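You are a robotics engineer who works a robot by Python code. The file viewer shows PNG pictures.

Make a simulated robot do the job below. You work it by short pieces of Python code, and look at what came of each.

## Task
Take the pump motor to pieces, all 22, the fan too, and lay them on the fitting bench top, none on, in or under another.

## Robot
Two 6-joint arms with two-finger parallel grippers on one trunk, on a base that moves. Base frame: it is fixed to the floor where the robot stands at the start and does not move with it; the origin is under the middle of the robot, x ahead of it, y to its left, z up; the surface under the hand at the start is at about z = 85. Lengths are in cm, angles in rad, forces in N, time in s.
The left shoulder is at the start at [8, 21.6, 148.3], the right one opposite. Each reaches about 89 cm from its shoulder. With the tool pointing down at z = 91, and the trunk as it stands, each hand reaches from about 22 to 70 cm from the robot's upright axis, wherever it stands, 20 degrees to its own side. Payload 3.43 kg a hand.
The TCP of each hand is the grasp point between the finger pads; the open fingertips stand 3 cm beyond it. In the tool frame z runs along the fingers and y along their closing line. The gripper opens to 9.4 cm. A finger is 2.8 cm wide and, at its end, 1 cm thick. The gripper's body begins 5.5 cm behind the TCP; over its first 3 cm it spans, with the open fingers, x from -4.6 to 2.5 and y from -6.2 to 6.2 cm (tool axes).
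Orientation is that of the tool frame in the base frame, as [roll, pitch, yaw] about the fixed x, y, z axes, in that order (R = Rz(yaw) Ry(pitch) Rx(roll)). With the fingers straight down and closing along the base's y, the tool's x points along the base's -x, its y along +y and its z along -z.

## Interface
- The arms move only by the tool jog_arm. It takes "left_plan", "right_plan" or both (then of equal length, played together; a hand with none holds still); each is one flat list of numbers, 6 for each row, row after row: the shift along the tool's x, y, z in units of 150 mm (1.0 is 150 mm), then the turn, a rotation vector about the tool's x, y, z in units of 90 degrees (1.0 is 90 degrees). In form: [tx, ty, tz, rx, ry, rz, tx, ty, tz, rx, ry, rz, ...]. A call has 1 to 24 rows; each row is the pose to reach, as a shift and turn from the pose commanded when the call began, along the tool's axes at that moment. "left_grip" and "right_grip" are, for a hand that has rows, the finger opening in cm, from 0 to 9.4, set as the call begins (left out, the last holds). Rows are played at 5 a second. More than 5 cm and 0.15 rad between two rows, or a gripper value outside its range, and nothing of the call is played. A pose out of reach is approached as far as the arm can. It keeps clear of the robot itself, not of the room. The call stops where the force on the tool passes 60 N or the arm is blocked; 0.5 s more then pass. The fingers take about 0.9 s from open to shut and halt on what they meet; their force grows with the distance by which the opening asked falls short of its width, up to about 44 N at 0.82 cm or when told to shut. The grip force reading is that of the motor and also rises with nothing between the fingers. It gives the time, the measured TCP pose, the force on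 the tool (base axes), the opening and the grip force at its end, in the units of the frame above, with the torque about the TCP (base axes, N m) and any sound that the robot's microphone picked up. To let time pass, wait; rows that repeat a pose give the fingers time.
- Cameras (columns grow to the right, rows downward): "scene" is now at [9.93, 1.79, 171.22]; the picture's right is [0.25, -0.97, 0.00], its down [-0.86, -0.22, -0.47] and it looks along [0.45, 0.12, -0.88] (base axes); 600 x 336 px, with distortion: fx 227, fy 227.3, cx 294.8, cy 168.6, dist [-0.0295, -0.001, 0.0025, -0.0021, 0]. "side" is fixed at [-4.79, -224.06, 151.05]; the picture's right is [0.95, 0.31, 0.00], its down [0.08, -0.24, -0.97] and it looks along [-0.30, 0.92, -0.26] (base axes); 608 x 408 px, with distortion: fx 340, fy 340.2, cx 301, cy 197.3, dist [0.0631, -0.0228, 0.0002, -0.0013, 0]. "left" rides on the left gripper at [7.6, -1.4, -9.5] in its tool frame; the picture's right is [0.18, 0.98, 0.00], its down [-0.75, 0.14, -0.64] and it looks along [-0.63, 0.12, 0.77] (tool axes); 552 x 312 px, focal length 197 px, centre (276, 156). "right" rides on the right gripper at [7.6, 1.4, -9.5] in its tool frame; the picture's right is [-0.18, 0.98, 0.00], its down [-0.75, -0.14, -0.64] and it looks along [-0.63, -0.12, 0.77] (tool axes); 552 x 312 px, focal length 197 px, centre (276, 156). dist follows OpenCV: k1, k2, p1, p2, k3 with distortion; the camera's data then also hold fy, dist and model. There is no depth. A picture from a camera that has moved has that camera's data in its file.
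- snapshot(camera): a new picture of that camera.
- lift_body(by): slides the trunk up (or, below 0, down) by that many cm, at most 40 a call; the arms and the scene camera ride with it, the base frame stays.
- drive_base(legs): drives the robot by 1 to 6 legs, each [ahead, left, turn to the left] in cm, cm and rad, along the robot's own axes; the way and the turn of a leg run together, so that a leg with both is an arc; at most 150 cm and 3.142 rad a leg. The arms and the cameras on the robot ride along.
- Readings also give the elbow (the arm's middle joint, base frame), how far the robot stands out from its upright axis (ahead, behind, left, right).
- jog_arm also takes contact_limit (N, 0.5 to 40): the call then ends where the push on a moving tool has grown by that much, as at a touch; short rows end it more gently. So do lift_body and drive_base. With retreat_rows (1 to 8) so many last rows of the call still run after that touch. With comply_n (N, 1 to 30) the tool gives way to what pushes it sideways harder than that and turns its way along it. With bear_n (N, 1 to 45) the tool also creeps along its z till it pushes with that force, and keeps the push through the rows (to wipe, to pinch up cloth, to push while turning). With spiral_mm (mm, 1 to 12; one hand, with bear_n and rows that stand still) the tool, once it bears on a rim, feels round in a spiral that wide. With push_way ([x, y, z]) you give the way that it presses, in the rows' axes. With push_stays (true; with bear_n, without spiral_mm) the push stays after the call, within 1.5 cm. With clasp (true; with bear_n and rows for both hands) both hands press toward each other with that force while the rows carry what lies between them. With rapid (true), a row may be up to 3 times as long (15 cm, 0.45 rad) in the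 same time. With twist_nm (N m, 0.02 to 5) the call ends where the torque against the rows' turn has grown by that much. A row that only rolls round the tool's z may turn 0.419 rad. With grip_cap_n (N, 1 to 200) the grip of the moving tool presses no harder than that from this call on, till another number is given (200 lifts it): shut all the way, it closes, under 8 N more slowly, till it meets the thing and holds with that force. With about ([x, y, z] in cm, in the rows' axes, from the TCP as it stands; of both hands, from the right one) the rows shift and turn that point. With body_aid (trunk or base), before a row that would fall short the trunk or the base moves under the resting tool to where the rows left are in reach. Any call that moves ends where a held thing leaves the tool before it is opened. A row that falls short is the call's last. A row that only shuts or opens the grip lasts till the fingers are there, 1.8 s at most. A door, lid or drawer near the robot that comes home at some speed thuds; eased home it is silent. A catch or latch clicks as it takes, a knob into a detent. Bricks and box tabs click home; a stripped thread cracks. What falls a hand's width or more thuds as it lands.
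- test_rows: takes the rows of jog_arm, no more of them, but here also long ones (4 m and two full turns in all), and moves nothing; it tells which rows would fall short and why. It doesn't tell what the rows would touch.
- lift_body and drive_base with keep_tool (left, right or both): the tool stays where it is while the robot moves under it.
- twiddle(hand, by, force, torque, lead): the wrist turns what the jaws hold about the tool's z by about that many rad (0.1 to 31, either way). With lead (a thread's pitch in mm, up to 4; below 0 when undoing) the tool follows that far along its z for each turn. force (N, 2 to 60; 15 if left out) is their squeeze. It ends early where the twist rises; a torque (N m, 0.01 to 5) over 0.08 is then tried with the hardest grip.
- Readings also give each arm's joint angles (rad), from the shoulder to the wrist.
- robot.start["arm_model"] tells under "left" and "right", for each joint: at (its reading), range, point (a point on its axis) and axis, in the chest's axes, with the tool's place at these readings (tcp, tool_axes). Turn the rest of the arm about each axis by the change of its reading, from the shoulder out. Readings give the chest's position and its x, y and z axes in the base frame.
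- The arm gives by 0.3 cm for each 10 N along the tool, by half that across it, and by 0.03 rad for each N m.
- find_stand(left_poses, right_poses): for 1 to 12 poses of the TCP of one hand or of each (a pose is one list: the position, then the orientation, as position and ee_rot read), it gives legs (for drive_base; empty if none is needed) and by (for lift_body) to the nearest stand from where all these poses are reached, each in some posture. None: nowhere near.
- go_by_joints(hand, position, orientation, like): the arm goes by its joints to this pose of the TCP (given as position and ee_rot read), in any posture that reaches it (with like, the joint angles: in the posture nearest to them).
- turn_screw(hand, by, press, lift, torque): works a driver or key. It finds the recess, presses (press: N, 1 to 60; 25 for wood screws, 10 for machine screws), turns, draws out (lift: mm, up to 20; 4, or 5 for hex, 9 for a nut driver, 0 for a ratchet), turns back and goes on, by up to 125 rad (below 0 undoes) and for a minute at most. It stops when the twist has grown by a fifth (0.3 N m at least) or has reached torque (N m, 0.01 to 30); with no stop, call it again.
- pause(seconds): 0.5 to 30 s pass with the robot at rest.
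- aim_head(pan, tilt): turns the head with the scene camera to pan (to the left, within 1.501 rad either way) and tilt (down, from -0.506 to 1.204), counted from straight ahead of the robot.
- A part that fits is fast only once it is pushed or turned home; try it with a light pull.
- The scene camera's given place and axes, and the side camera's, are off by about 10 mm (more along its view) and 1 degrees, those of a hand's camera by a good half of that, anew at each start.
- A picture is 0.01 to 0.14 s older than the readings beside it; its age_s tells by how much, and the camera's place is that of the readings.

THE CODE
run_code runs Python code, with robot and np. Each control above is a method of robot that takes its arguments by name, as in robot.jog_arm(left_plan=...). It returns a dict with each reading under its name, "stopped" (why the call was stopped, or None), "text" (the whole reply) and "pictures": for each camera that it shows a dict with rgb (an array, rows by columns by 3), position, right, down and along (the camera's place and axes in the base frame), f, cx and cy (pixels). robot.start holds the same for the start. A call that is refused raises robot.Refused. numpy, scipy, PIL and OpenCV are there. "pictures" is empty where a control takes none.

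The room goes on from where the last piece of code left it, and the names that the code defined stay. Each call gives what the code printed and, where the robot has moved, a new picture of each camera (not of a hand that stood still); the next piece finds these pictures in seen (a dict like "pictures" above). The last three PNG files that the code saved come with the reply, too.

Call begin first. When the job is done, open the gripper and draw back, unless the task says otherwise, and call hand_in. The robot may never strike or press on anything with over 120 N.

Request:
begin()

```text
The code runs in /workdir/runs/start0.
t: 0.0
left_position: [32.07, 47.34, 100.0]
left_ee_rot: [3.141, -0.001, -3.141]
left_contact_force: [0.0, -0.5, -0.4]
left_ft_torque: [0.01, 0.0, 0.01]
left_finger_gap: 9.39
left_grip_force: 0.1
left_joint angles: [0.822, 0.019, 0.0, 1.934, 0.0, -1.953, -0.822]
left_elbow: [10.8, 24.74, 112.04]
right_position: [63.75, 3.8, 118.61]
right_ee_rot: [3.142, 0.0, 3.14]
right_contact_force: [-0.4, 0.7, -0.2]
right_ft_torque: [-0.02, -0.01, -0.04]
right_finger_gap: 9.4
right_grip_force: 0.0
right_joint angles: [-0.426, 0.909, 0.0, 1.101, 0.0, -2.011, 0.426]
right_elbow: [36.13, -8.84, 128.92]
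trunk travel left (down, up): [-81.4, 2.6]
robot x, y, heading: [0.09, 0.24, -0.004]
stands out: [68.9, 33.2, 53.6, 30.8]
chest position: [0.03, 0.12, 148.26]
chest axes: [[1.0, 0.0, -0.0002], [0.0, 1.0, -0.0001], [0.0002, 0.0001, 1.0]]
head pan, tilt: [0.251, 1.086]
at 0 s; pictures: scene, right, left, side
```

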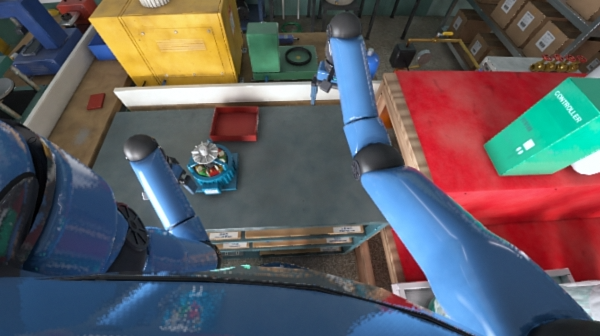

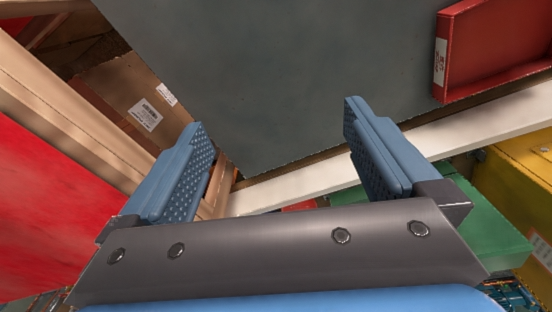

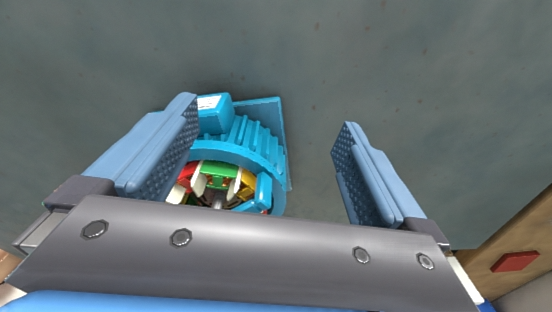

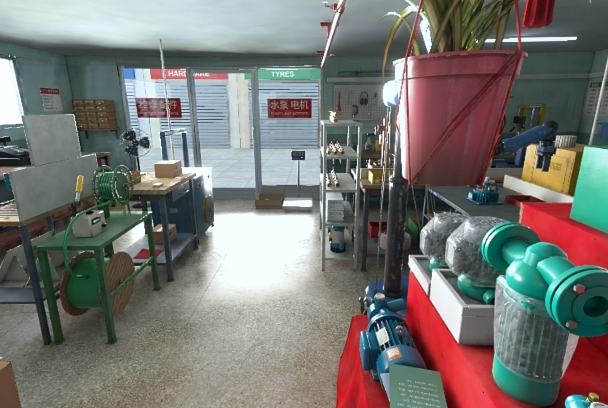

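```python
import cv2
from PIL import Image
print(robot.start.keys())
print(robot.start['arm_model'])
p=robot.start['pictures']
for k,v in p.items(): print(k,{a:b for a,b in v.items() if a!='rgb'})
def crop(pic,box,s,name):
    im=Image.fromarray(pic['rgb']).crop(box); im=im.resize((im.width*s,im.height*s),Image.BICUBIC); im.save(name)
crop(p['scene'],(150,90,290,220),7,'a.png')
crop(p['left'],(150,70,320,230),6,'b.png')
```

```text
dict_keys(['stopped', 'text', 't', 'left_position', 'left_ee_rot', 'left_contact_force', 'left_ft_torque', 'left_finger_gap', 'left_grip_force', 'left_joint angles', 'left_elbow', 'right_position', 'right_ee_rot', 'right_contact_force', 'right_ft_torque', 'right_finger_gap', 'right_grip_force', 'right_joint angles', 'right_elbow', 'trunk travel left (down, up)', 'robot x, y, heading', 'stands out', 'chest position', 'chest axes', 'head pan, tilt', 'pictures', 'arm_model'])
{'left': {'at': [0.82153, 0.0185, 0.0, 1.93435, -0.00017, -1.95285, -0.8217], 'range': [[-1.8675, 1.8675], [-1.15192, 2.16421], [0.0, 0.0], [0.03491, 2.56563], [-2.86234, 2.86234], [-2.00713, 2.00713], [-3.00197, 3.00197]], 'point': [[7.96, 21.55, 10.21], [7.97, 21.55, 0.03], [8.11, 21.7, -10.85], [10.95, 24.75, -36.14], [18.31, 32.66, -35.79], [31.96, 47.33, -27.73], [31.96, 47.34, -34.73]], 'axis': [[-0.0002, -0.0001, 1.0], [0.7321, -0.6812, 0.0001], [0.0, 0.0, 0.0], [0.7321, -0.6812, 0.0001], [-0.632, -0.6793, -0.373], [0.7322, -0.6811, 0.0], [-0.0001, -0.0002, 1.0]], 'slides': [False, False, False, False, False, False, False], 'tcp': [31.96, 47.34, -48.23], 'tool_axes': [[-1.0, 0.0002, -0.0001], [0.0002, 1.0, 0.0002], [0.0001, 0.0002, -1.0]]}, 'right': {'at': [-0.42638, 0.90949, 0.0, 1.1013, 0.0, -2.00992, 0.42656], 'range': [[-1.8675, 1.8675], [-1.15192, 2.16421], [0.0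, 0.0], [0.03491, 2.56563], [-2.86234, 2.86234], [-2.00713, 2.00713], [-3.00197, 3.00197]], 'point': [[7.96, -21.58, 10.21], [7.97, -21.58, 0.02], [15.78, -18.03, -6.65], [36.08, -8.81, -19.31], [45.89, -4.35, -18.33], [63.67, 3.73, -9.12], [63.68, 3.73, -16.12]], 'axis': [[0.0002, 0.0001, -1.0], [0.4136, -0.9105, 0.0], [0.0, 0.0, 0.0], [0.4136, -0.9105, 0.0], [0.8236, 0.3741, 0.4262], [0.4136, -0.9105, 0.0], [0.001, 0.0005, -1.0]], 'slides': [False, False, False, False, False, False, False], 'tcp': [63.69, 3.74, -29.62], 'tool_axes': [[-1.0, 0.0001, -0.001], [0.0001, 1.0, 0.0005], [0.001, 0.0005, -1.0]]}}
scene {'position': array([  9.93,   1.79, 171.22]), 'right': array([ 0.2488, -0.9685,  0.    ]), 'down': array([-0.8569, -0.2202, -0.4661]), 'along': array([ 0.4515,  0.1159, -0.8847]), 'f': 227.0, 'cx': 294.8, 'cy': 168.6, 'fy': 227.3, 'dist': array([-0.0295, -0.001 ,  0.0025, -0.0021,  0.    ]), 'model': 'radial', 'age_s': 0.039}
right {'position': array([ 56.17,   5.24, 128.02]), 'right': array([0.1835, 0.983 , 0.0017]), 'down': array([ 0.7533, -0.1418,  0.6422]), 'along': array([ 0.6315, -0.1166, -0.7666]), 'f': 197.3, 'cx': 276.0, 'cy': 156.0, 'age_s': 0.047}
left {'position': array([ 24.41,  45.99, 109.44]), 'right': array([-1.844e-01,  9.829e-01, -2.000e-04]), 'down': array([0.7531, 0.1414, 0.6424]), 'along': array([ 0.6315,  0.1183, -0.7663]), 'f': 197.3, 'cx': 276.0, 'cy': 156.0, 'age_s': 0.041}
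side {'position': array([  -4.79, -224.06,  151.05]), 'right': array([0.9505, 0.3107, 0.    ]), 'down': array([ 0.0799, -0.2444, -0.9664]), 'along': array([-0.3003,  0.9185, -0.2572]), 'f': 340.0, 'cx': 301.0, 'cy': 197.3, 'fy': 340.2, 'dist': array([ 0.0631, -0.0228,  0.0002, -0.0013,  0.    ]), 'model': 'radial', 'age_s': 0.074}
at 0 s; pictures: a.png, b.png
```

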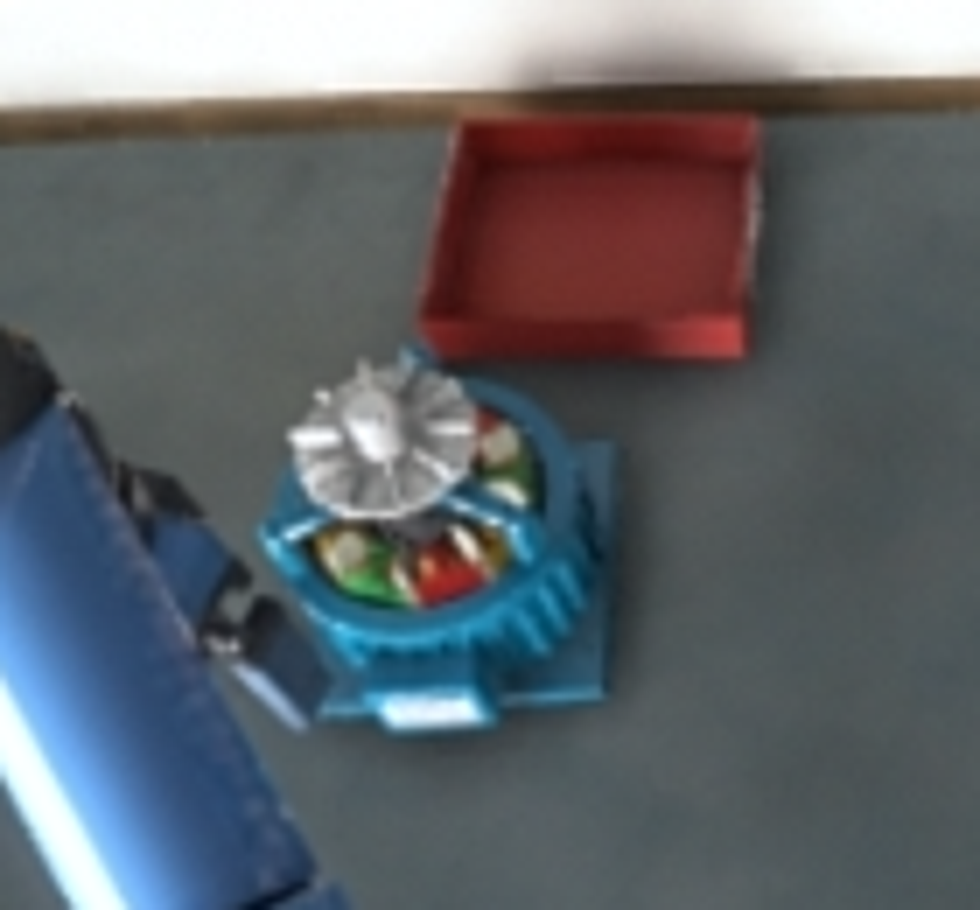

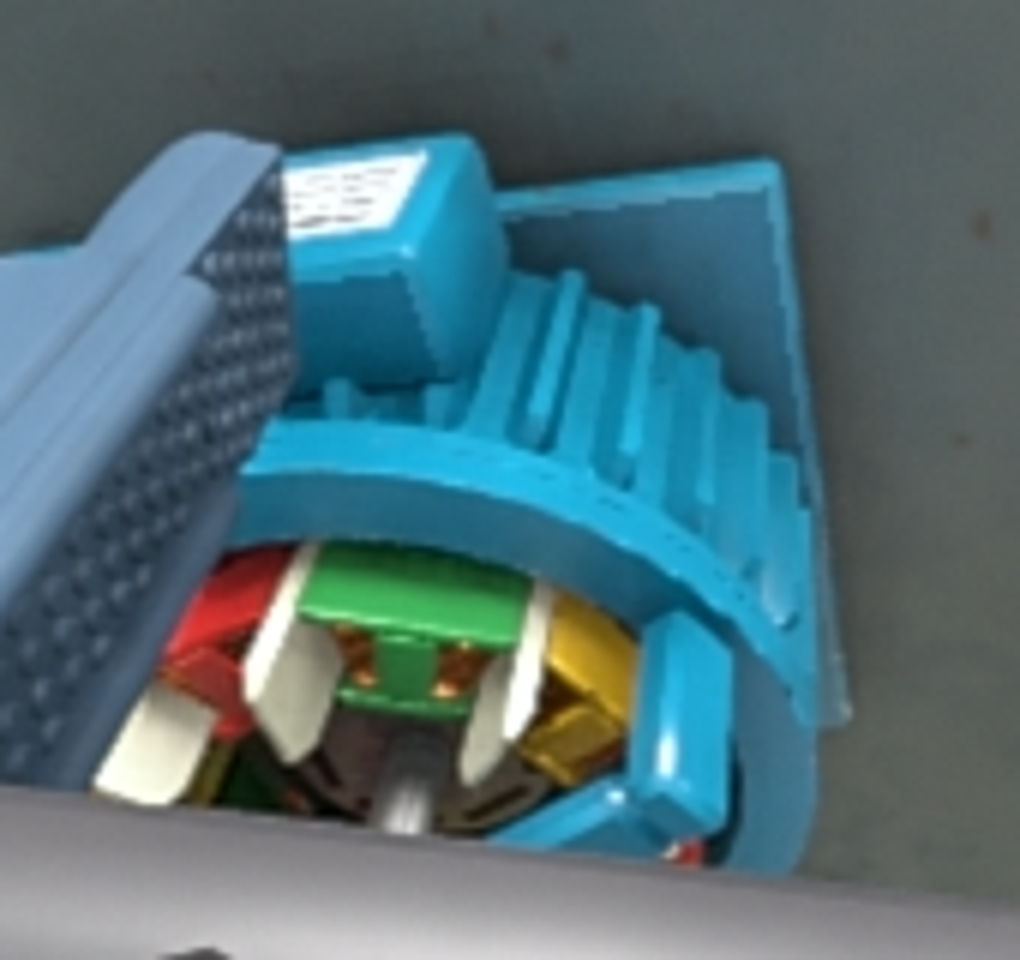

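```python
from scipy.spatial.transform import Rotation as Rot
np.set_printoptions(precision=2,suppress=True,linewidth=160)
S={'last':robot.start}
def Rm(e): return Rot.from_euler('xyz',e).as_matrix()
def pose(h,r=None):
    r=r or S['last']; return np.array(r[h+'_position'],float),Rm(r[h+'_ee_rot'])
def ray(pic,u,v):
    f=pic['f']; fy=pic.get('fy',f)
    if 'dist' in pic:
        K=np.array([[f,0,pic['cx']],[0,fy,pic['cy']],[0,0,1]])
        x,y=cv2.undistortPoints(np.array([[[u,v]]],float),K,np.array(pic['dist'],float))[0,0]
    else: x,y=(u-pic['cx'])/f,(v-pic['cy'])/fy
    d=np.array(pic['along'])+x*np.array(pic['right'])+y*np.array(pic['down'])
    return np.array(pic['position'],float),d/np.linalg.norm(d)
def onz(pic,u,v,z):
    o,d=ray(pic,u,v); return o+d*(z-o[2])/d[2]
def proj(pic,P):
    P=np.atleast_2d(np.array(P,float))-pic['position']
    c=np.stack([P@pic['right'],P@pic['down'],P@pic['along']],1)
    f=pic['f']; fy=pic.get('fy',f)
    x=c[:,0]/c[:,2];y=c[:,1]/c[:,2]
    if 'dist' in pic:
        k1,k2,p1,p2,k3=pic['dist']; r2=x*x+y*y; g=1+k1*r2+k2*r2*r2
        x,y=x*g+2*p1*x*y+p2*(r2+2*x*x), y*g+p1*(r2+2*y*y)+2*p2*x*y
    return np.stack([x*f+pic['cx'],y*fy+pic['cy']],1)
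def tri(obs):
    A=np.zeros((3,3));b=np.zeros(3)
    for pic,u,v in obs:
        o,d=ray(pic,u,v);M=np.eye(3)-np.outer(d,d);A+=M;b+=M@o
    X=np.linalg.solve(A,b)
    return X,[np.round(proj(pic,X)[0]-[u,v],1) for pic,u,v in obs]
sc=p['scene']
for n,(u,v) in dict(benchFL=(94,168),benchBL=(118,112),benchBR=(380,103),benchFR=(386,222),benchF=(215,229),baseFR=(236.5,189.5),baseBR=(238,153),baseFL=(195.5,192.5),trayFL=(210,141),trayFR=(256.5,141)).items():
    print(n,onz(sc,u,v,85))
for u,v in [(279.5,97),(291,190)]: print(onz(p['left'],u,v,85.5))
print(onz(sc,203.5,151,100))
```

```text
benchFL [32.52 98.54 85.  ]
benchBL [ 63.24 107.61  85.  ]
benchBR [101.64 -19.79  85.  ]
benchFR [ 40.27 -26.67  85.  ]
benchF [21.55 35.84 85.  ]
baseFR [38.65 33.81 85.  ]
baseBR [55.26 39.57 85.  ]
baseFL [33.24 49.59 85.  ]
trayFL [58.17 54.46 85.  ]
trayFR [63.43 33.68 85.  ]
[34.48 48.32 85.5 ]
[51.7  53.93 85.5 ]
[ 45.03  45.76 100.  ]
at 0 s; pictures: none, as the robot has not moved
```

```python
from scipy.optimize import least_squares
AM=robot.start['arm_model']
def fk(h,q,r=None):
    m=AM[h]; T=np.eye(4); pts=[]
    for i in range(7):
        a=np.array(m['axis'][i],float)
        pt=np.array(m['point'][i],float)
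        pts.append(T[:3,:3]@pt+T[:3,3])
        if np.linalg.norm(a)<.5: continue
        Ri=Rot.from_rotvec(a/np.linalg.norm(a)*(q[i]-m['at'][i])).as_matrix()
        Ti=np.eye(4);Ti[:3,:3]=Ri;Ti[:3,3]=pt-Ri@pt; T=T@Ti
    P=T[:3,:3]@np.array(m['tcp'])+T[:3,3]; R=T[:3,:3]@np.array(m['tool_axes']).T
    r=r or S['last']; C=np.array(r['chest axes']).T; c=np.array(r['chest position'])
    return C@P+c, C@R, [C@x+c for x in pts]
def ik(h,P,R,q0=None,r=None):
    r=r or S['last']
    q0=np.array(q0 if q0 is not None else r[h+'_joint angles'],float); idx=[0,1,3,4,5,6]
    rg=np.array(AM[h]['range'])[idx]
    def f(x):
        q=np.zeros(7);q[idx]=x;p_,R_,_=fk(h,q,r)
        return np.r_[p_-P,30*Rot.from_matrix(R_@R.T).as_rotvec()]
    s=least_squares(f,np.clip(q0[idx],rg[:,0]+1e-4,rg[:,1]-1e-4),bounds=(rg[:,0],rg[:,1]))
    q=np.zeros(7);q[idx]=s.x
    return q,np.linalg.norm(s.fun)
def Rdown(yaw=0,tilt=0,roll=0):
    # yaw (deg) about base z; tilt>0 fingers lean towards the side away from the camera
    return Rot.from_euler('z',yaw,degrees=True).as_matrix()@Rot.from_euler('y',-tilt,degrees=True).as_matrix()@Rot.from_euler('x',roll,degrees=True).as_matrix()@np.diag([-1.,1,-1])
def rows_to(h,targets,step=3.0,ang=0.12):
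    P0,R0=pose(h); rows=[]; Pa,Ra=P0,R0
    for P,R in targets:
        P=np.array(P,float); R=Ra if R is None else R
        rv=Rot.from_matrix(Ra.T@R).as_rotvec()
        n=max(1,int(np.ceil(max(np.linalg.norm(P-Pa)/step,np.linalg.norm(rv)/ang))))
        for i in range(1,n+1):
            Pi=Pa+(P-Pa)*i/n; Ri=Ra@Rot.from_rotvec(rv*i/n).as_matrix()
            rows.append((Pi,Ri))
        Pa,Ra=P,R
    return rows
def enc(h,rows):
    P0,R0=pose(h); out=[]
    for Pi,Ri in rows:
        out+=list(R0.T@(Pi-P0)/15)+list(Rot.from_matrix(R0.T@Ri).as_rotvec()/(np.pi/2))
    return [float(x) for x in out]
def rep(r,h):
    print(f"t{r['t']:.0f} {h} p",np.array(r[h+'_position']),'e',np.round(r[h+'_ee_rot'],3).tolist(),'F',r[h+'_contact_force'],'T',r[h+'_ft_torque'],'gap',r[h+'_finger_gap'],'gf',r[h+'_grip_force'],'stop',r['stopped'])
    for l in r['text'].split('\n'):
        if 'sound' in l.lower() or 'short' in l.lower() or 'heard' in l.lower(): print('   >>',l)
def path(h,targets,grip=None,step=3.0,ang=0.12,hold=0,quiet=False,**kw):
    rows=rows_to(h,targets,step,ang); rows+=[rows[-1]]*hold
    while rows:
        ch=rows[:20] if len(rows)>24 else rows; rows=rows[len(ch):]
        a={h+'_plan':enc(h,ch)}
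        if grip is not None: a[h+'_grip']=float(grip)
        r=robot.jog_arm(**a,**kw); S['last']=r
        if r['stopped']: break
    if not quiet or r['stopped']: rep(r,h)
    return r
def move(h,P,R=None,**kw): return path(h,[(P,R)],**kw)
def rel(h,d,**kw): return move(h,pose(h)[0]+np.array(d,float),None,**kw)
def snap(c):
    r=robot.snapshot(camera=c); return r['pictures'][c]
def call(f,**kw):
    r=getattr(robot,f)(**kw); S['last']=r; return r
print(fk('left',robot.start['left_joint angles'])[:2], Rdown())
crop(p['side'],(440,130,570,230),7,'a.png')
print(tri([(sc,203.5,150.5),(p['side'],485,178)]))
```

```text
(array([ 31.98,  47.48, 100.03]), array([[-1.,  0.,  0.],
       [ 0.,  1., -0.],
       [-0., -0., -1.]])) [[-1.  0.  0.]
 [ 0.  1.  0.]
 [ 0.  0. -1.]]
(array([ 44.75,  45.12, 101.21]), [array([ 0.1, -0.3]), array([-0.2,  0.1])])
at 0 s; pictures: a.png
```

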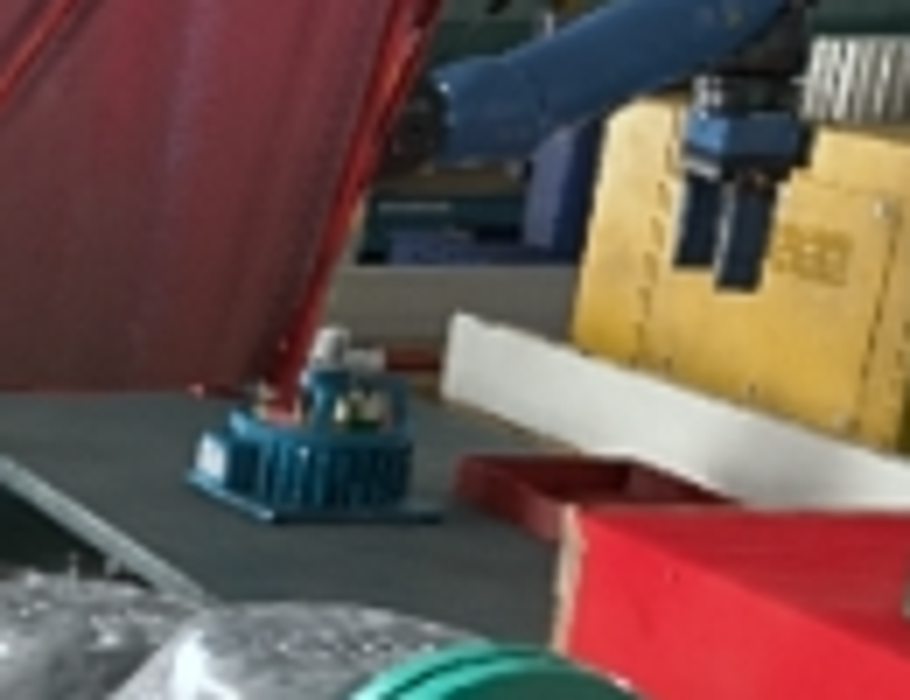

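```python
sd=p['side']
for u,v in [(325,272),(362,268),(345,325),(170,283),(200,255)]: print(onz(sd,u,v,0))
print(proj(sd,[[0,0,0],[-33,0,0],[-50,0,0],[-33,-30,0],[-50,-30,0],[-50,30,0]]))
r=call('aim_head',pan=-1.4,tilt=1.0); a=snap('scene')
r=call('aim_head',pan=1.4,tilt=1.0); b=snap('scene')
Image.fromarray(np.vstack([a['rgb'],b['rgb']])).resize((1200,1344),Image.BICUBIC).save('a.png')
crop(sd,(290,200,450,408),5,'b.png')
r=call('aim_head',pan=0.6,tilt=1.0)
```

```text
[-74.36  61.75   0.  ]
[-42.41  81.05   0.  ]
[-41.16 -11.57   0.  ]
[-199.63    0.54    0.  ]
[-208.75   58.68    0.  ]
[[405.92 327.1 ]
 [358.93 317.92]
 [336.29 313.58]
 [351.97 344.25]
 [326.72 338.77]
 [343.98 293.39]]
at 6 s; pictures: scene, side, a.png, b.png
```

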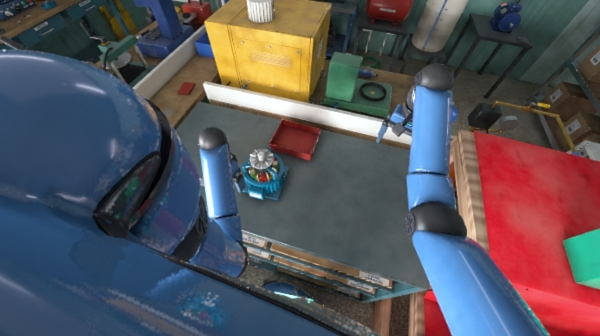

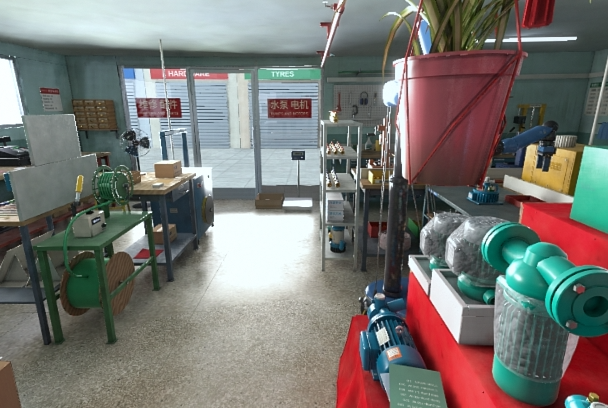

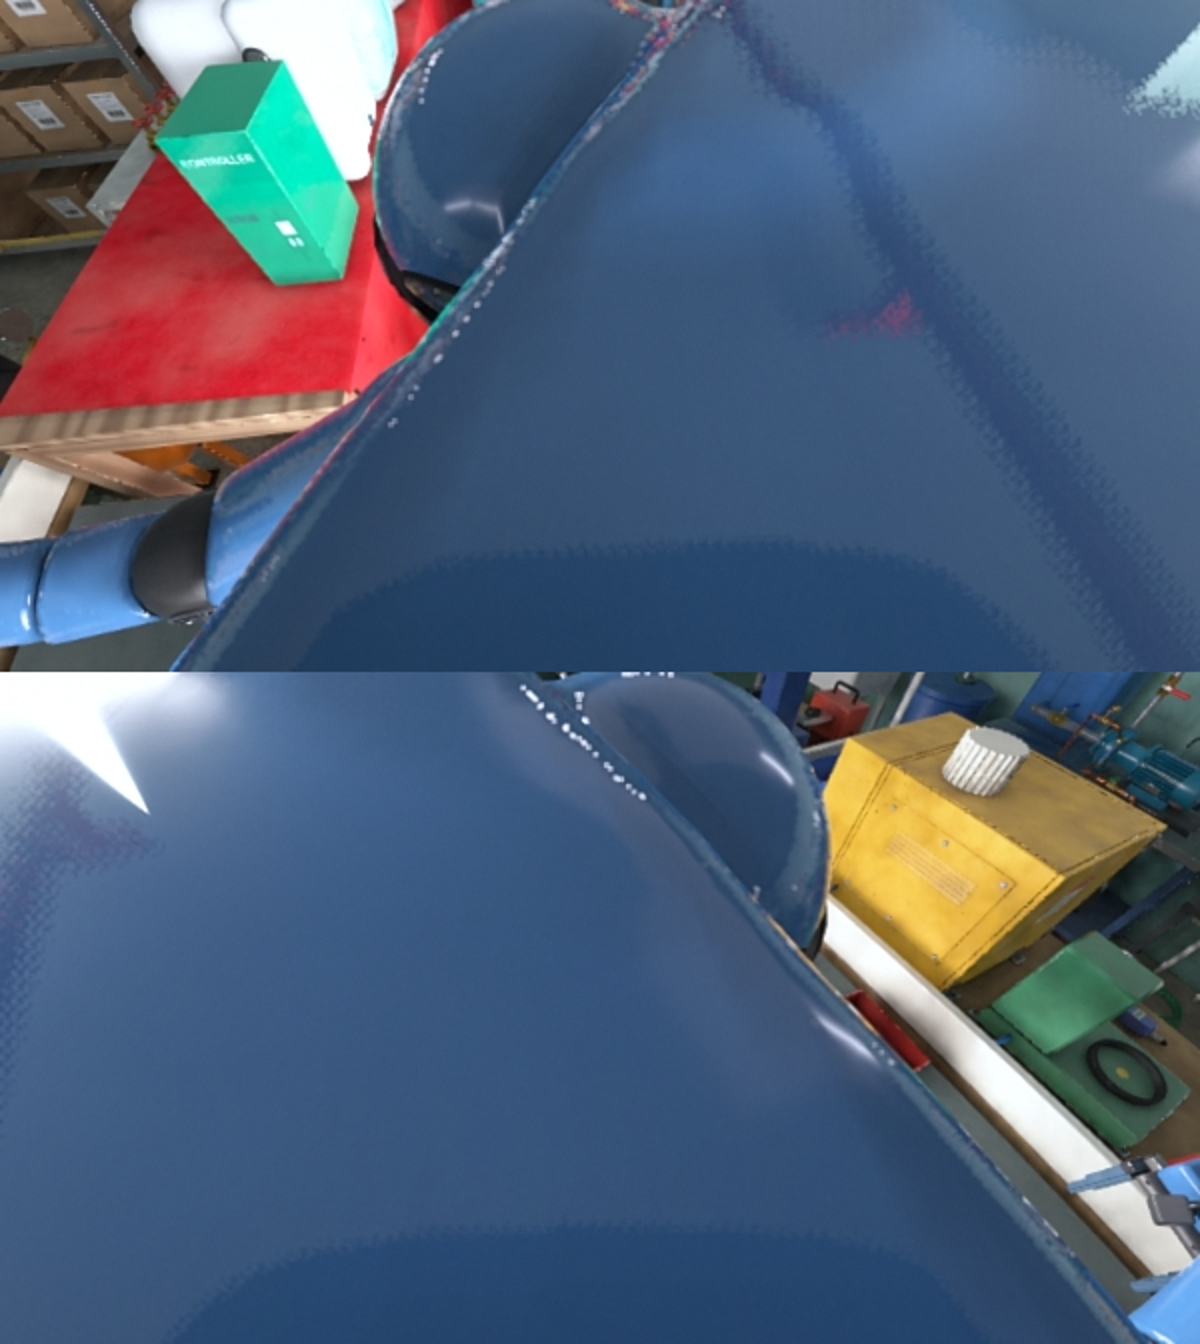

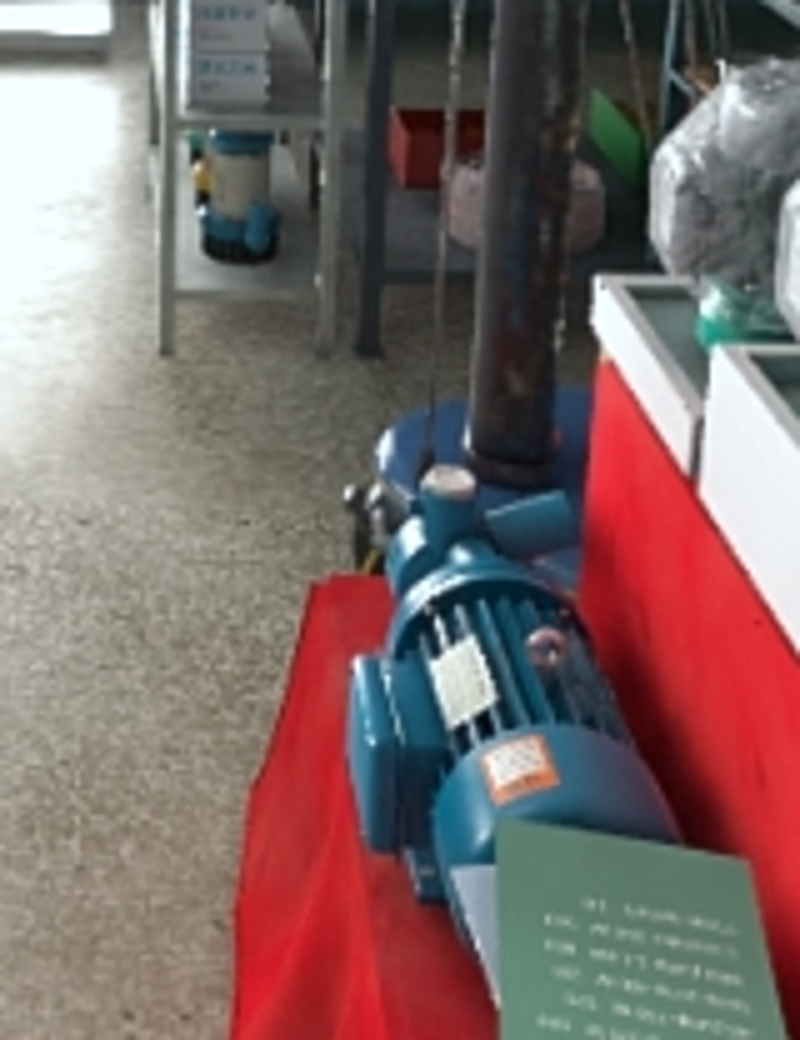

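```python
r=call('drive_base',legs=[[-13,0,0]]); print(r['text'])
r=call('lift_body',by=2.4); print(r['text'])
```

```text
t: 8.4
left_position: [18.62, 47.35, 99.97]
left_ee_rot: [3.141, 0.001, -3.141]
left_contact_force: [-1.0, -0.6, 1.0]
left_ft_torque: [-0.01, -0.01, 0.0]
left_finger_gap: 9.39
left_grip_force: 0.0
left_joint angles: [0.822, 0.019, 0.0, 1.934, 0.0, -1.953, -0.822]
left_elbow: [-2.23, 25.05, 111.93]
right_position: [49.93, 3.79, 118.7]
right_ee_rot: [3.142, 0.002, 3.14]
right_contact_force: [-0.2, 1.0, -0.3]
right_ft_torque: [0.03, 0.0, 0.01]
right_finger_gap: 9.4
right_grip_force: 0.0
right_joint angles: [-0.426, 0.909, 0.0, 1.101, 0.0, -2.009, 0.426]
right_elbow: [22.73, -8.78, 129.04]
trunk travel left (down, up): [-81.4, 2.6]
robot x, y, heading: [-13.45, -0.03, -0.001]
stands out: [68.7, 36.3, 53.6, 30.8]
chest position: [-13.65, 0.02, 148.31]
chest axes: [[1.0, 0.0003, 0.0016], [-0.0003, 1.0, -0.0001], [-0.0016, 0.0001, 1.0]]
head pan, tilt: [0.6, 0.998]
t: 9.4
left_position: [18.62, 47.39, 102.4]
left_ee_rot: [3.141, -0.003, -3.141]
left_contact_force: [0.2, 0.5, -0.9]
left_ft_torque: [0.01, 0.05, 0.01]
left_finger_gap: 9.39
left_grip_force: 0.1
left_joint angles: [0.822, 0.019, 0.0, 1.939, 0.0, -1.958, -0.824]
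left_elbow: [-2.57, 24.43, 114.27]
right_position: [50.57, 3.81, 120.88]
right_ee_rot: [3.142, 0.0, 3.14]
right_contact_force: [0.4, -0.1, -0.9]
right_ft_torque: [-0.01, -0.01, 0.03]
right_finger_gap: 9.4
right_grip_force: 0.0
right_joint angles: [-0.426, 0.913, 0.0, 1.101, 0.0, -2.012, 0.426]
right_elbow: [22.64, -8.69, 131.18]
trunk travel left (down, up): [-83.8, 0.2]
robot x, y, heading: [-13.61, 0.08, 0.003]
stands out: [69.1, 36.4, 53.6, 30.8]
chest position: [-13.26, 0.03, 150.48]
chest axes: [[1.0, 0.0001, -0.001], [-0.0001, 1.0, -0.0002], [0.001, 0.0002, 1.0]]
head pan, tilt: [0.6, 0.998]
at 9 s; pictures: scene, right, left, side
```

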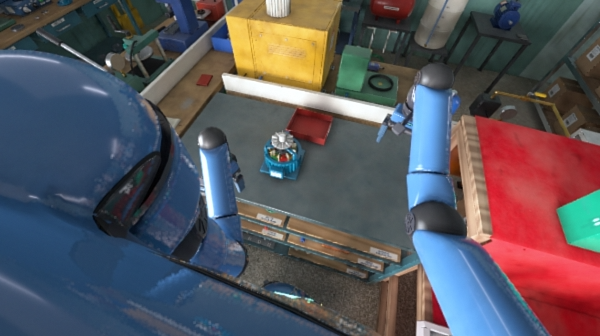

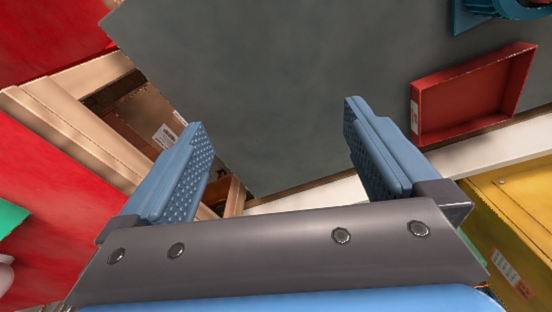

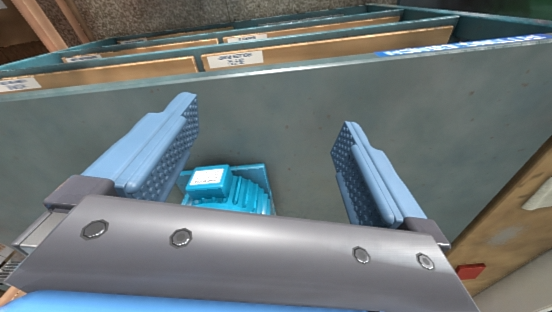

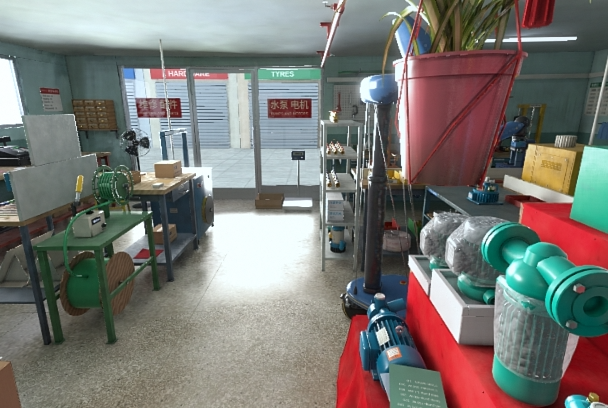

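```python
move('left',[26,28,103],Rdown(0,5))
r=call('drive_base',legs=[[0,14,0],[2.5,13,0.29]]); print(r['text'])
r=call('aim_head',pan=0.0,tilt=0.95)
```

```text
t12 left p [ 25.83  28.01 102.86] e [3.141, 0.089, -3.138] F [-0.1, 0.7, 0.3] T [-0.02, 0.0, -0.02] gap 9.39 gf 0.1 stop None
t: 14.9
left_position: [17.16, 65.04, 102.84]
left_ee_rot: [-3.141, 0.088, -2.859]
left_contact_force: [-0.4, 0.6, -0.4]
left_ft_torque: [0.01, -0.01, -0.02]
left_finger_gap: 9.39
left_grip_force: 0.1
left_joint angles: [0.213, -0.115, 0.0, 2.098, 0.019, -1.894, -0.204]
left_elbow: [-11.72, 50.06, 114.29]
right_position: [47.35, 48.69, 121.18]
right_ee_rot: [-3.14, 0.0, -2.862]
right_contact_force: [-0.7, 0.5, -0.2]
right_ft_torque: [0.03, -0.02, 0.01]
right_finger_gap: 9.4
right_grip_force: 0.1
right_joint angles: [-0.428, 0.913, 0.0, 1.101, 0.0, -2.014, 0.428]
right_elbow: [24.33, 28.79, 131.37]
trunk travel left (down, up): [-83.6, 0.4]
robot x, y, heading: [-12.73, 27.11, 0.281]
stands out: [68.9, 39.6, 35.0, 36.2]
chest position: [-12.85, 27.31, 150.44]
chest axes: [[0.9608, 0.2771, 0.0002], [-0.2771, 0.9608, -0.0019], [-0.0008, 0.0018, 1.0]]
head pan, tilt: [0.6, 0.998]
at 16 s; pictures: scene, right, left, side
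```

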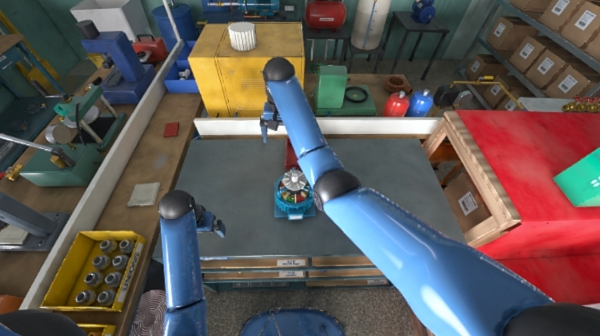

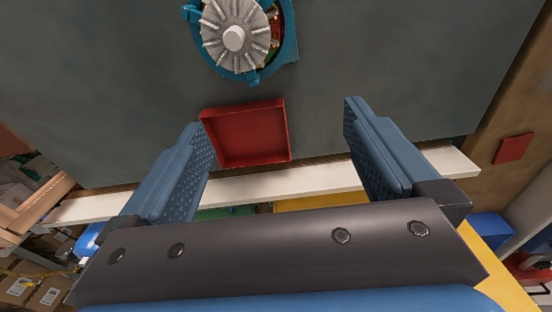

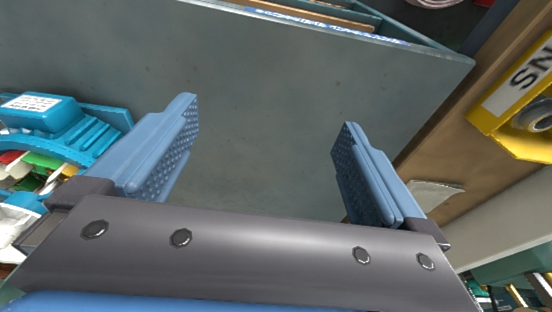

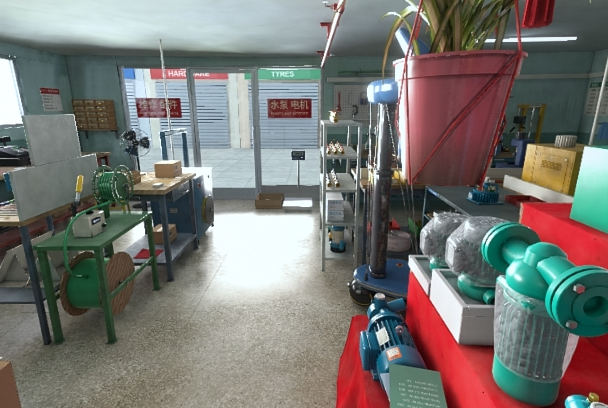

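```python
HD=16.6
nn=np.array([np.cos(np.radians(HD)),np.sin(np.radians(HD)),0]); mm=np.array([-nn[1],nn[0],0])
M0=np.array([44.6,44.3,0])
def L(a,b,z): return M0+a*nn+b*mm+np.array([0,0,z])
def toL(P): P=np.array(P,float); d=P-M0; return np.stack([d@nn,d@mm,P[...,2]],-1)
def RL(yaw=0,tilt=0,roll=0): return Rdown(yaw+HD,tilt,roll)
PICS={}
def shot(c,name=None):
    pic=snap(c)
    if c in('left','right'): pic['tcp']=pose(c)
    if name: PICS[name]=pic
    return pic
def save(pic,name,box=None,s=2):
    crop(pic,box or (0,0,pic['rgb'].shape[1],pic['rgb'].shape[0]),s,name)
def chk(h,P,R):
    q,e=ik(h,np.array(P,float),R); print('ik',h,np.round(q,2),round(e,2)); return e<0.05
for h,(P,R) in dict(right=(L(0,-1,111),RL(0,0)),left=(L(0,1,111),RL(0,0))).items(): chk(h,P,R)
move('right',L(1,-1,111),RL(0,0))
a=shot('right','r1'); save(a,'a.png',(150,0,400,200),5)
```

```text
ik right [-0.39  0.65  0.    1.28  0.   -1.93  0.38] 0.0
ik left [-0.37  0.64  0.    1.3  -0.   -1.94  0.38] 0.0
t18 right p [ 45.82  43.71 111.21] e [3.141, 0.0, -2.855] F [-0.2, 0.5, 0.2] T [0.01, 0.02, -0.03] gap 9.4 gf 0.1 stop None
at 18 s; pictures: scene, right, side, a.png
```

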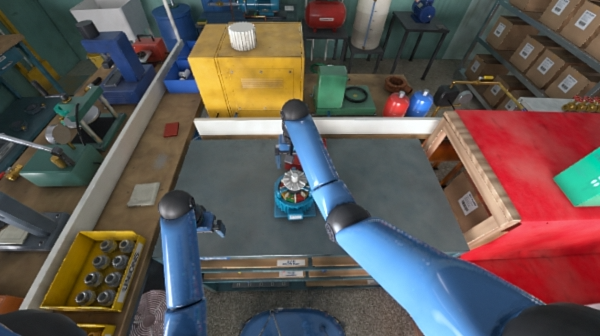

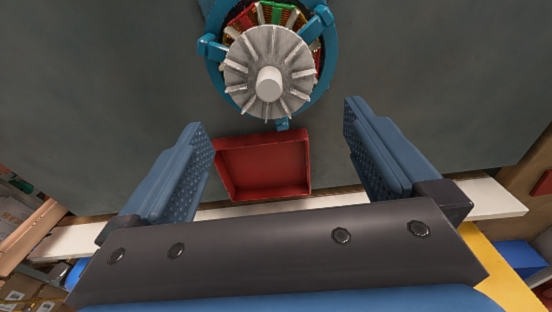

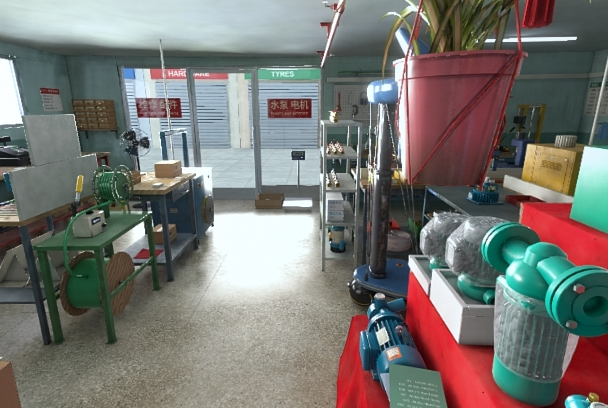

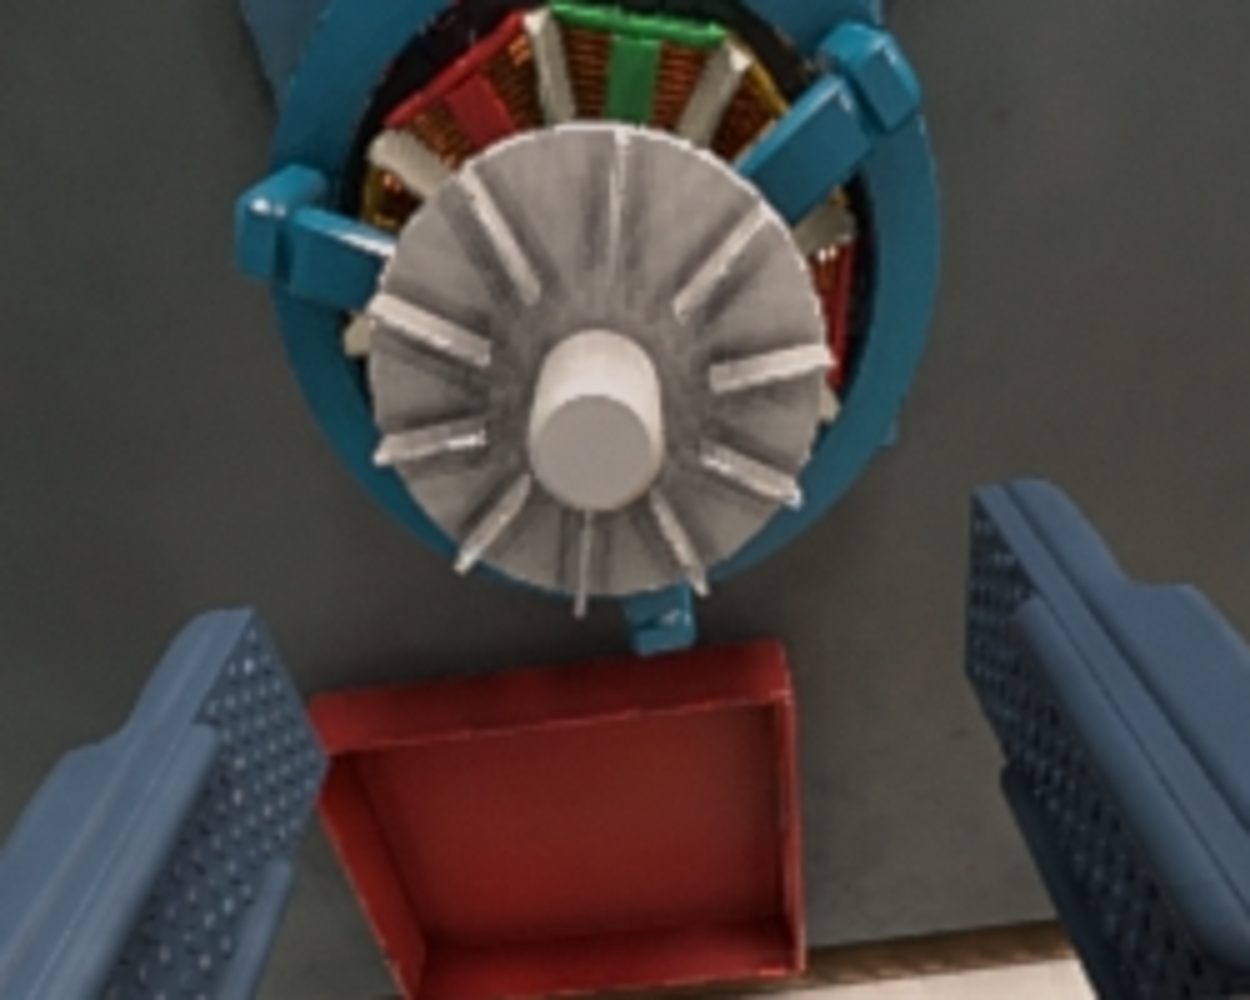

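```python
CAM={}
for h in('left','right'):
    pic=robot.start['pictures'][h]; P,R=pose(h,robot.start)
    CAM[h]=dict(o=R.T@(pic['position']-P),right=R.T@pic['right'],down=R.T@pic['down'],along=R.T@pic['along'])
print(CAM)
def viewpose(h,target,dist,R,px=(276,80)):
    c=CAM[h]; d=c['along']+c['right']*(px[0]-276)/197.3+c['down']*(px[1]-156)/197.3; d/=np.linalg.norm(d)
    cam=np.array(target,float)-dist*(R@d); return cam-R@c['o']
move('right',L(-4,-6,110),RL(30,0)); shot('right','r2')
move('right',L(-3,3,110),RL(-30,0)); shot('right','r3')
move('right',L(-2,-22,110),RL(0,0))
R=RL(-50,45); P=viewpose('left',L(0,0,96),24,R,(276,85)); print(toL(P)); chk('left',P,R)
save(PICS['r2'],'a.png',(150,0,400,200),4);save(PICS['r3'],'b.png',(150,0,400,200),4)
```

```text
{'left': {'o': array([ 7.67, -1.34, -9.43]), 'right': array([0.18, 0.98, 0.  ]), 'down': array([-0.75,  0.14, -0.64]), 'along': array([-0.63,  0.12,  0.77])}, 'right': {'o': array([ 7.58,  1.42, -9.41]), 'right': array([-0.18,  0.98, -0.  ]), 'down': array([-0.75, -0.14, -0.64]), 'along': array([-0.63, -0.12,  0.77])}}
t20 right p [ 42.68  37.42 109.79] e [3.141, -0.003, -2.322] F [0.4, -0.4, -1.1] T [0.01, 0.0, -0.02] gap 9.4 gf 0.0 stop None
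t22 right p [ 40.72  46.45 109.92] e [-3.138, -0.001, 2.908] F [0.5, 0.2, -0.3] T [0.02, -0.01, 0.02] gap 9.4 gf 0.0 stop None
t24 right p [ 46.41  30.55 109.91] e [3.137, 0.004, -3.035] F [-0.3, 0.3, -0.1] T [0.0, -0.02, 0.01] gap 9.4 gf 0.1 stop None
   >> right hand out of reach, approached as far as the arm can: row 7 (row 7: joint 5 at its end (1 is at the shoulder); short by 2.8 cm and 0.052 rad)
[ -6.3    7.25 104.9 ]
ik left [-0.08  0.02  0.    1.82  0.55 -1.28 -0.79] 0.0
at 24 s; pictures: scene, right, side, a.png, b.png
```

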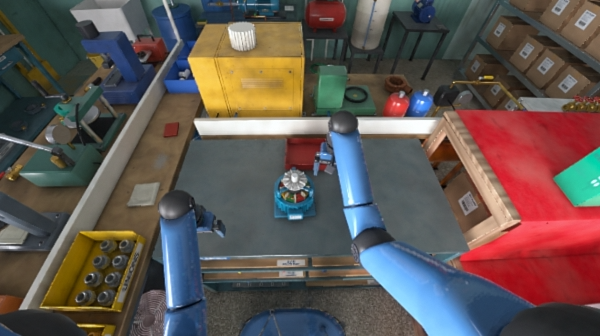

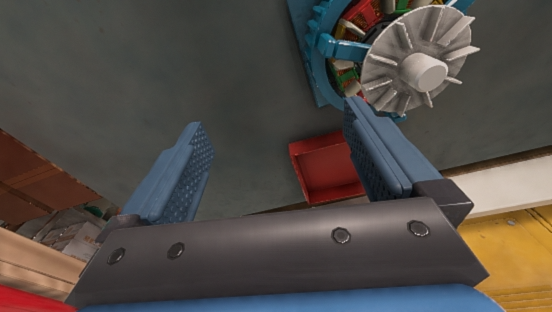

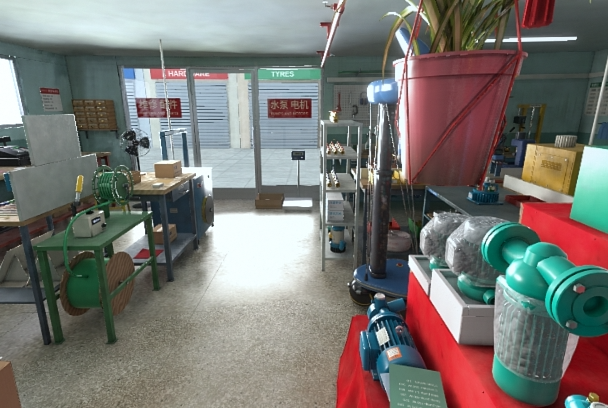

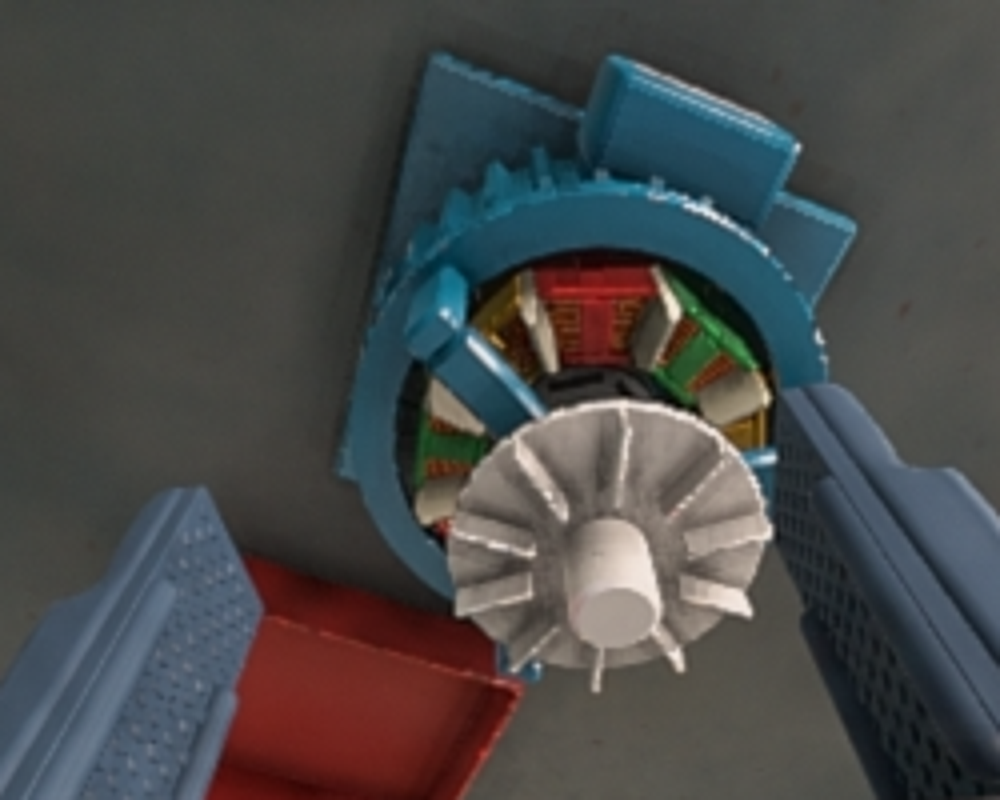

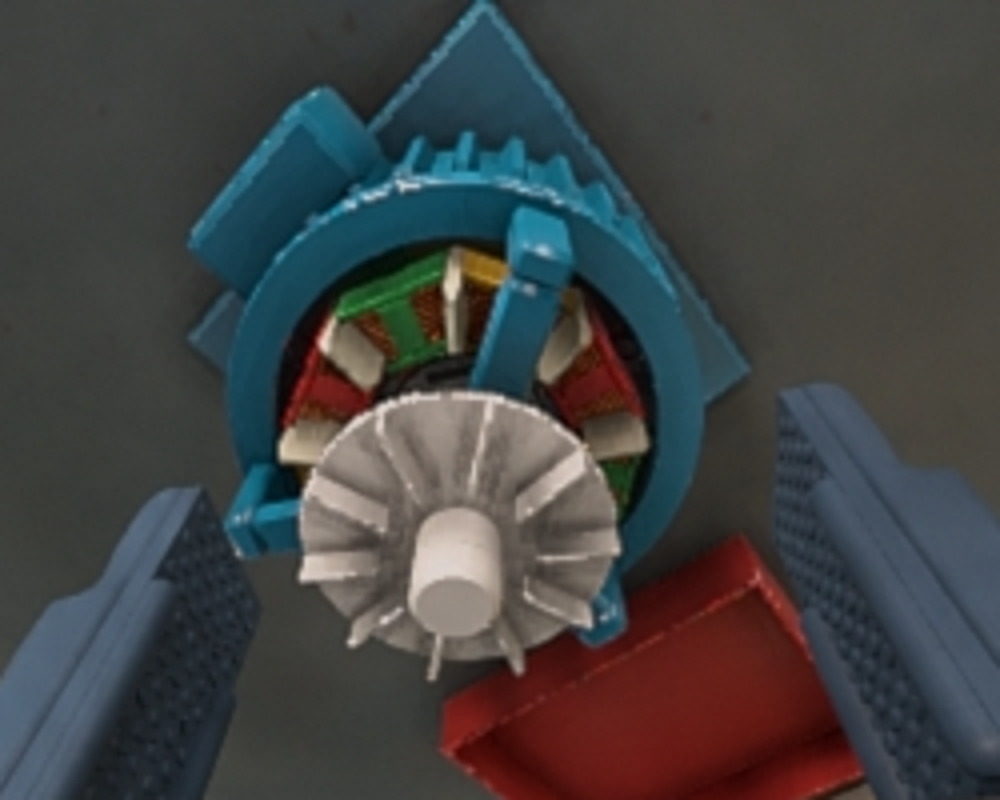

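```python
X,res=tri([(PICS['r1'],269,90.4),(PICS['r2'],303.5,154.2),(PICS['r3'],263.2,151.5)]); print(X,toL(X),res)
move('right',L(4,-22,110),RL(0,5))
R=RL(-55,45); P=viewpose('left',L(0,0,96),27,R,(276,135)); print(toL(P))
if chk('left',P,R): path('left',[(L(-16,22,104),RL(-40,30)),(P,R)])
a=shot('left','l1'); save(a,'a.png',(170,40,380,215),6)
```

```text
[ 45.09  43.03 103.22] [  0.11  -1.36 103.22] [array([-1.3,  0.9]), array([ 1.1, -0.8]), array([0.7, 0.2])]
t25 right p [ 54.52  24.22 109.92] e [-3.139, 0.091, -2.846] F [-0.6, 0.1, -0.3] T [0.02, -0.01, -0.01] gap 9.4 gf 0.1 stop None
[ -9.32  10.85 100.11]
ik left [ 0.05 -0.05  0.    1.75  0.67 -1.28 -1.05] 0.0
t29 left p [ 32.56  52.01 100.23] e [-3.141, 0.788, 2.471] F [0.4, -0.5, -0.1] T [0.02, 0.0, 0.01] gap 9.39 gf 0.0 stop None
at 29 s; pictures: scene, right, left, side, a.png
```

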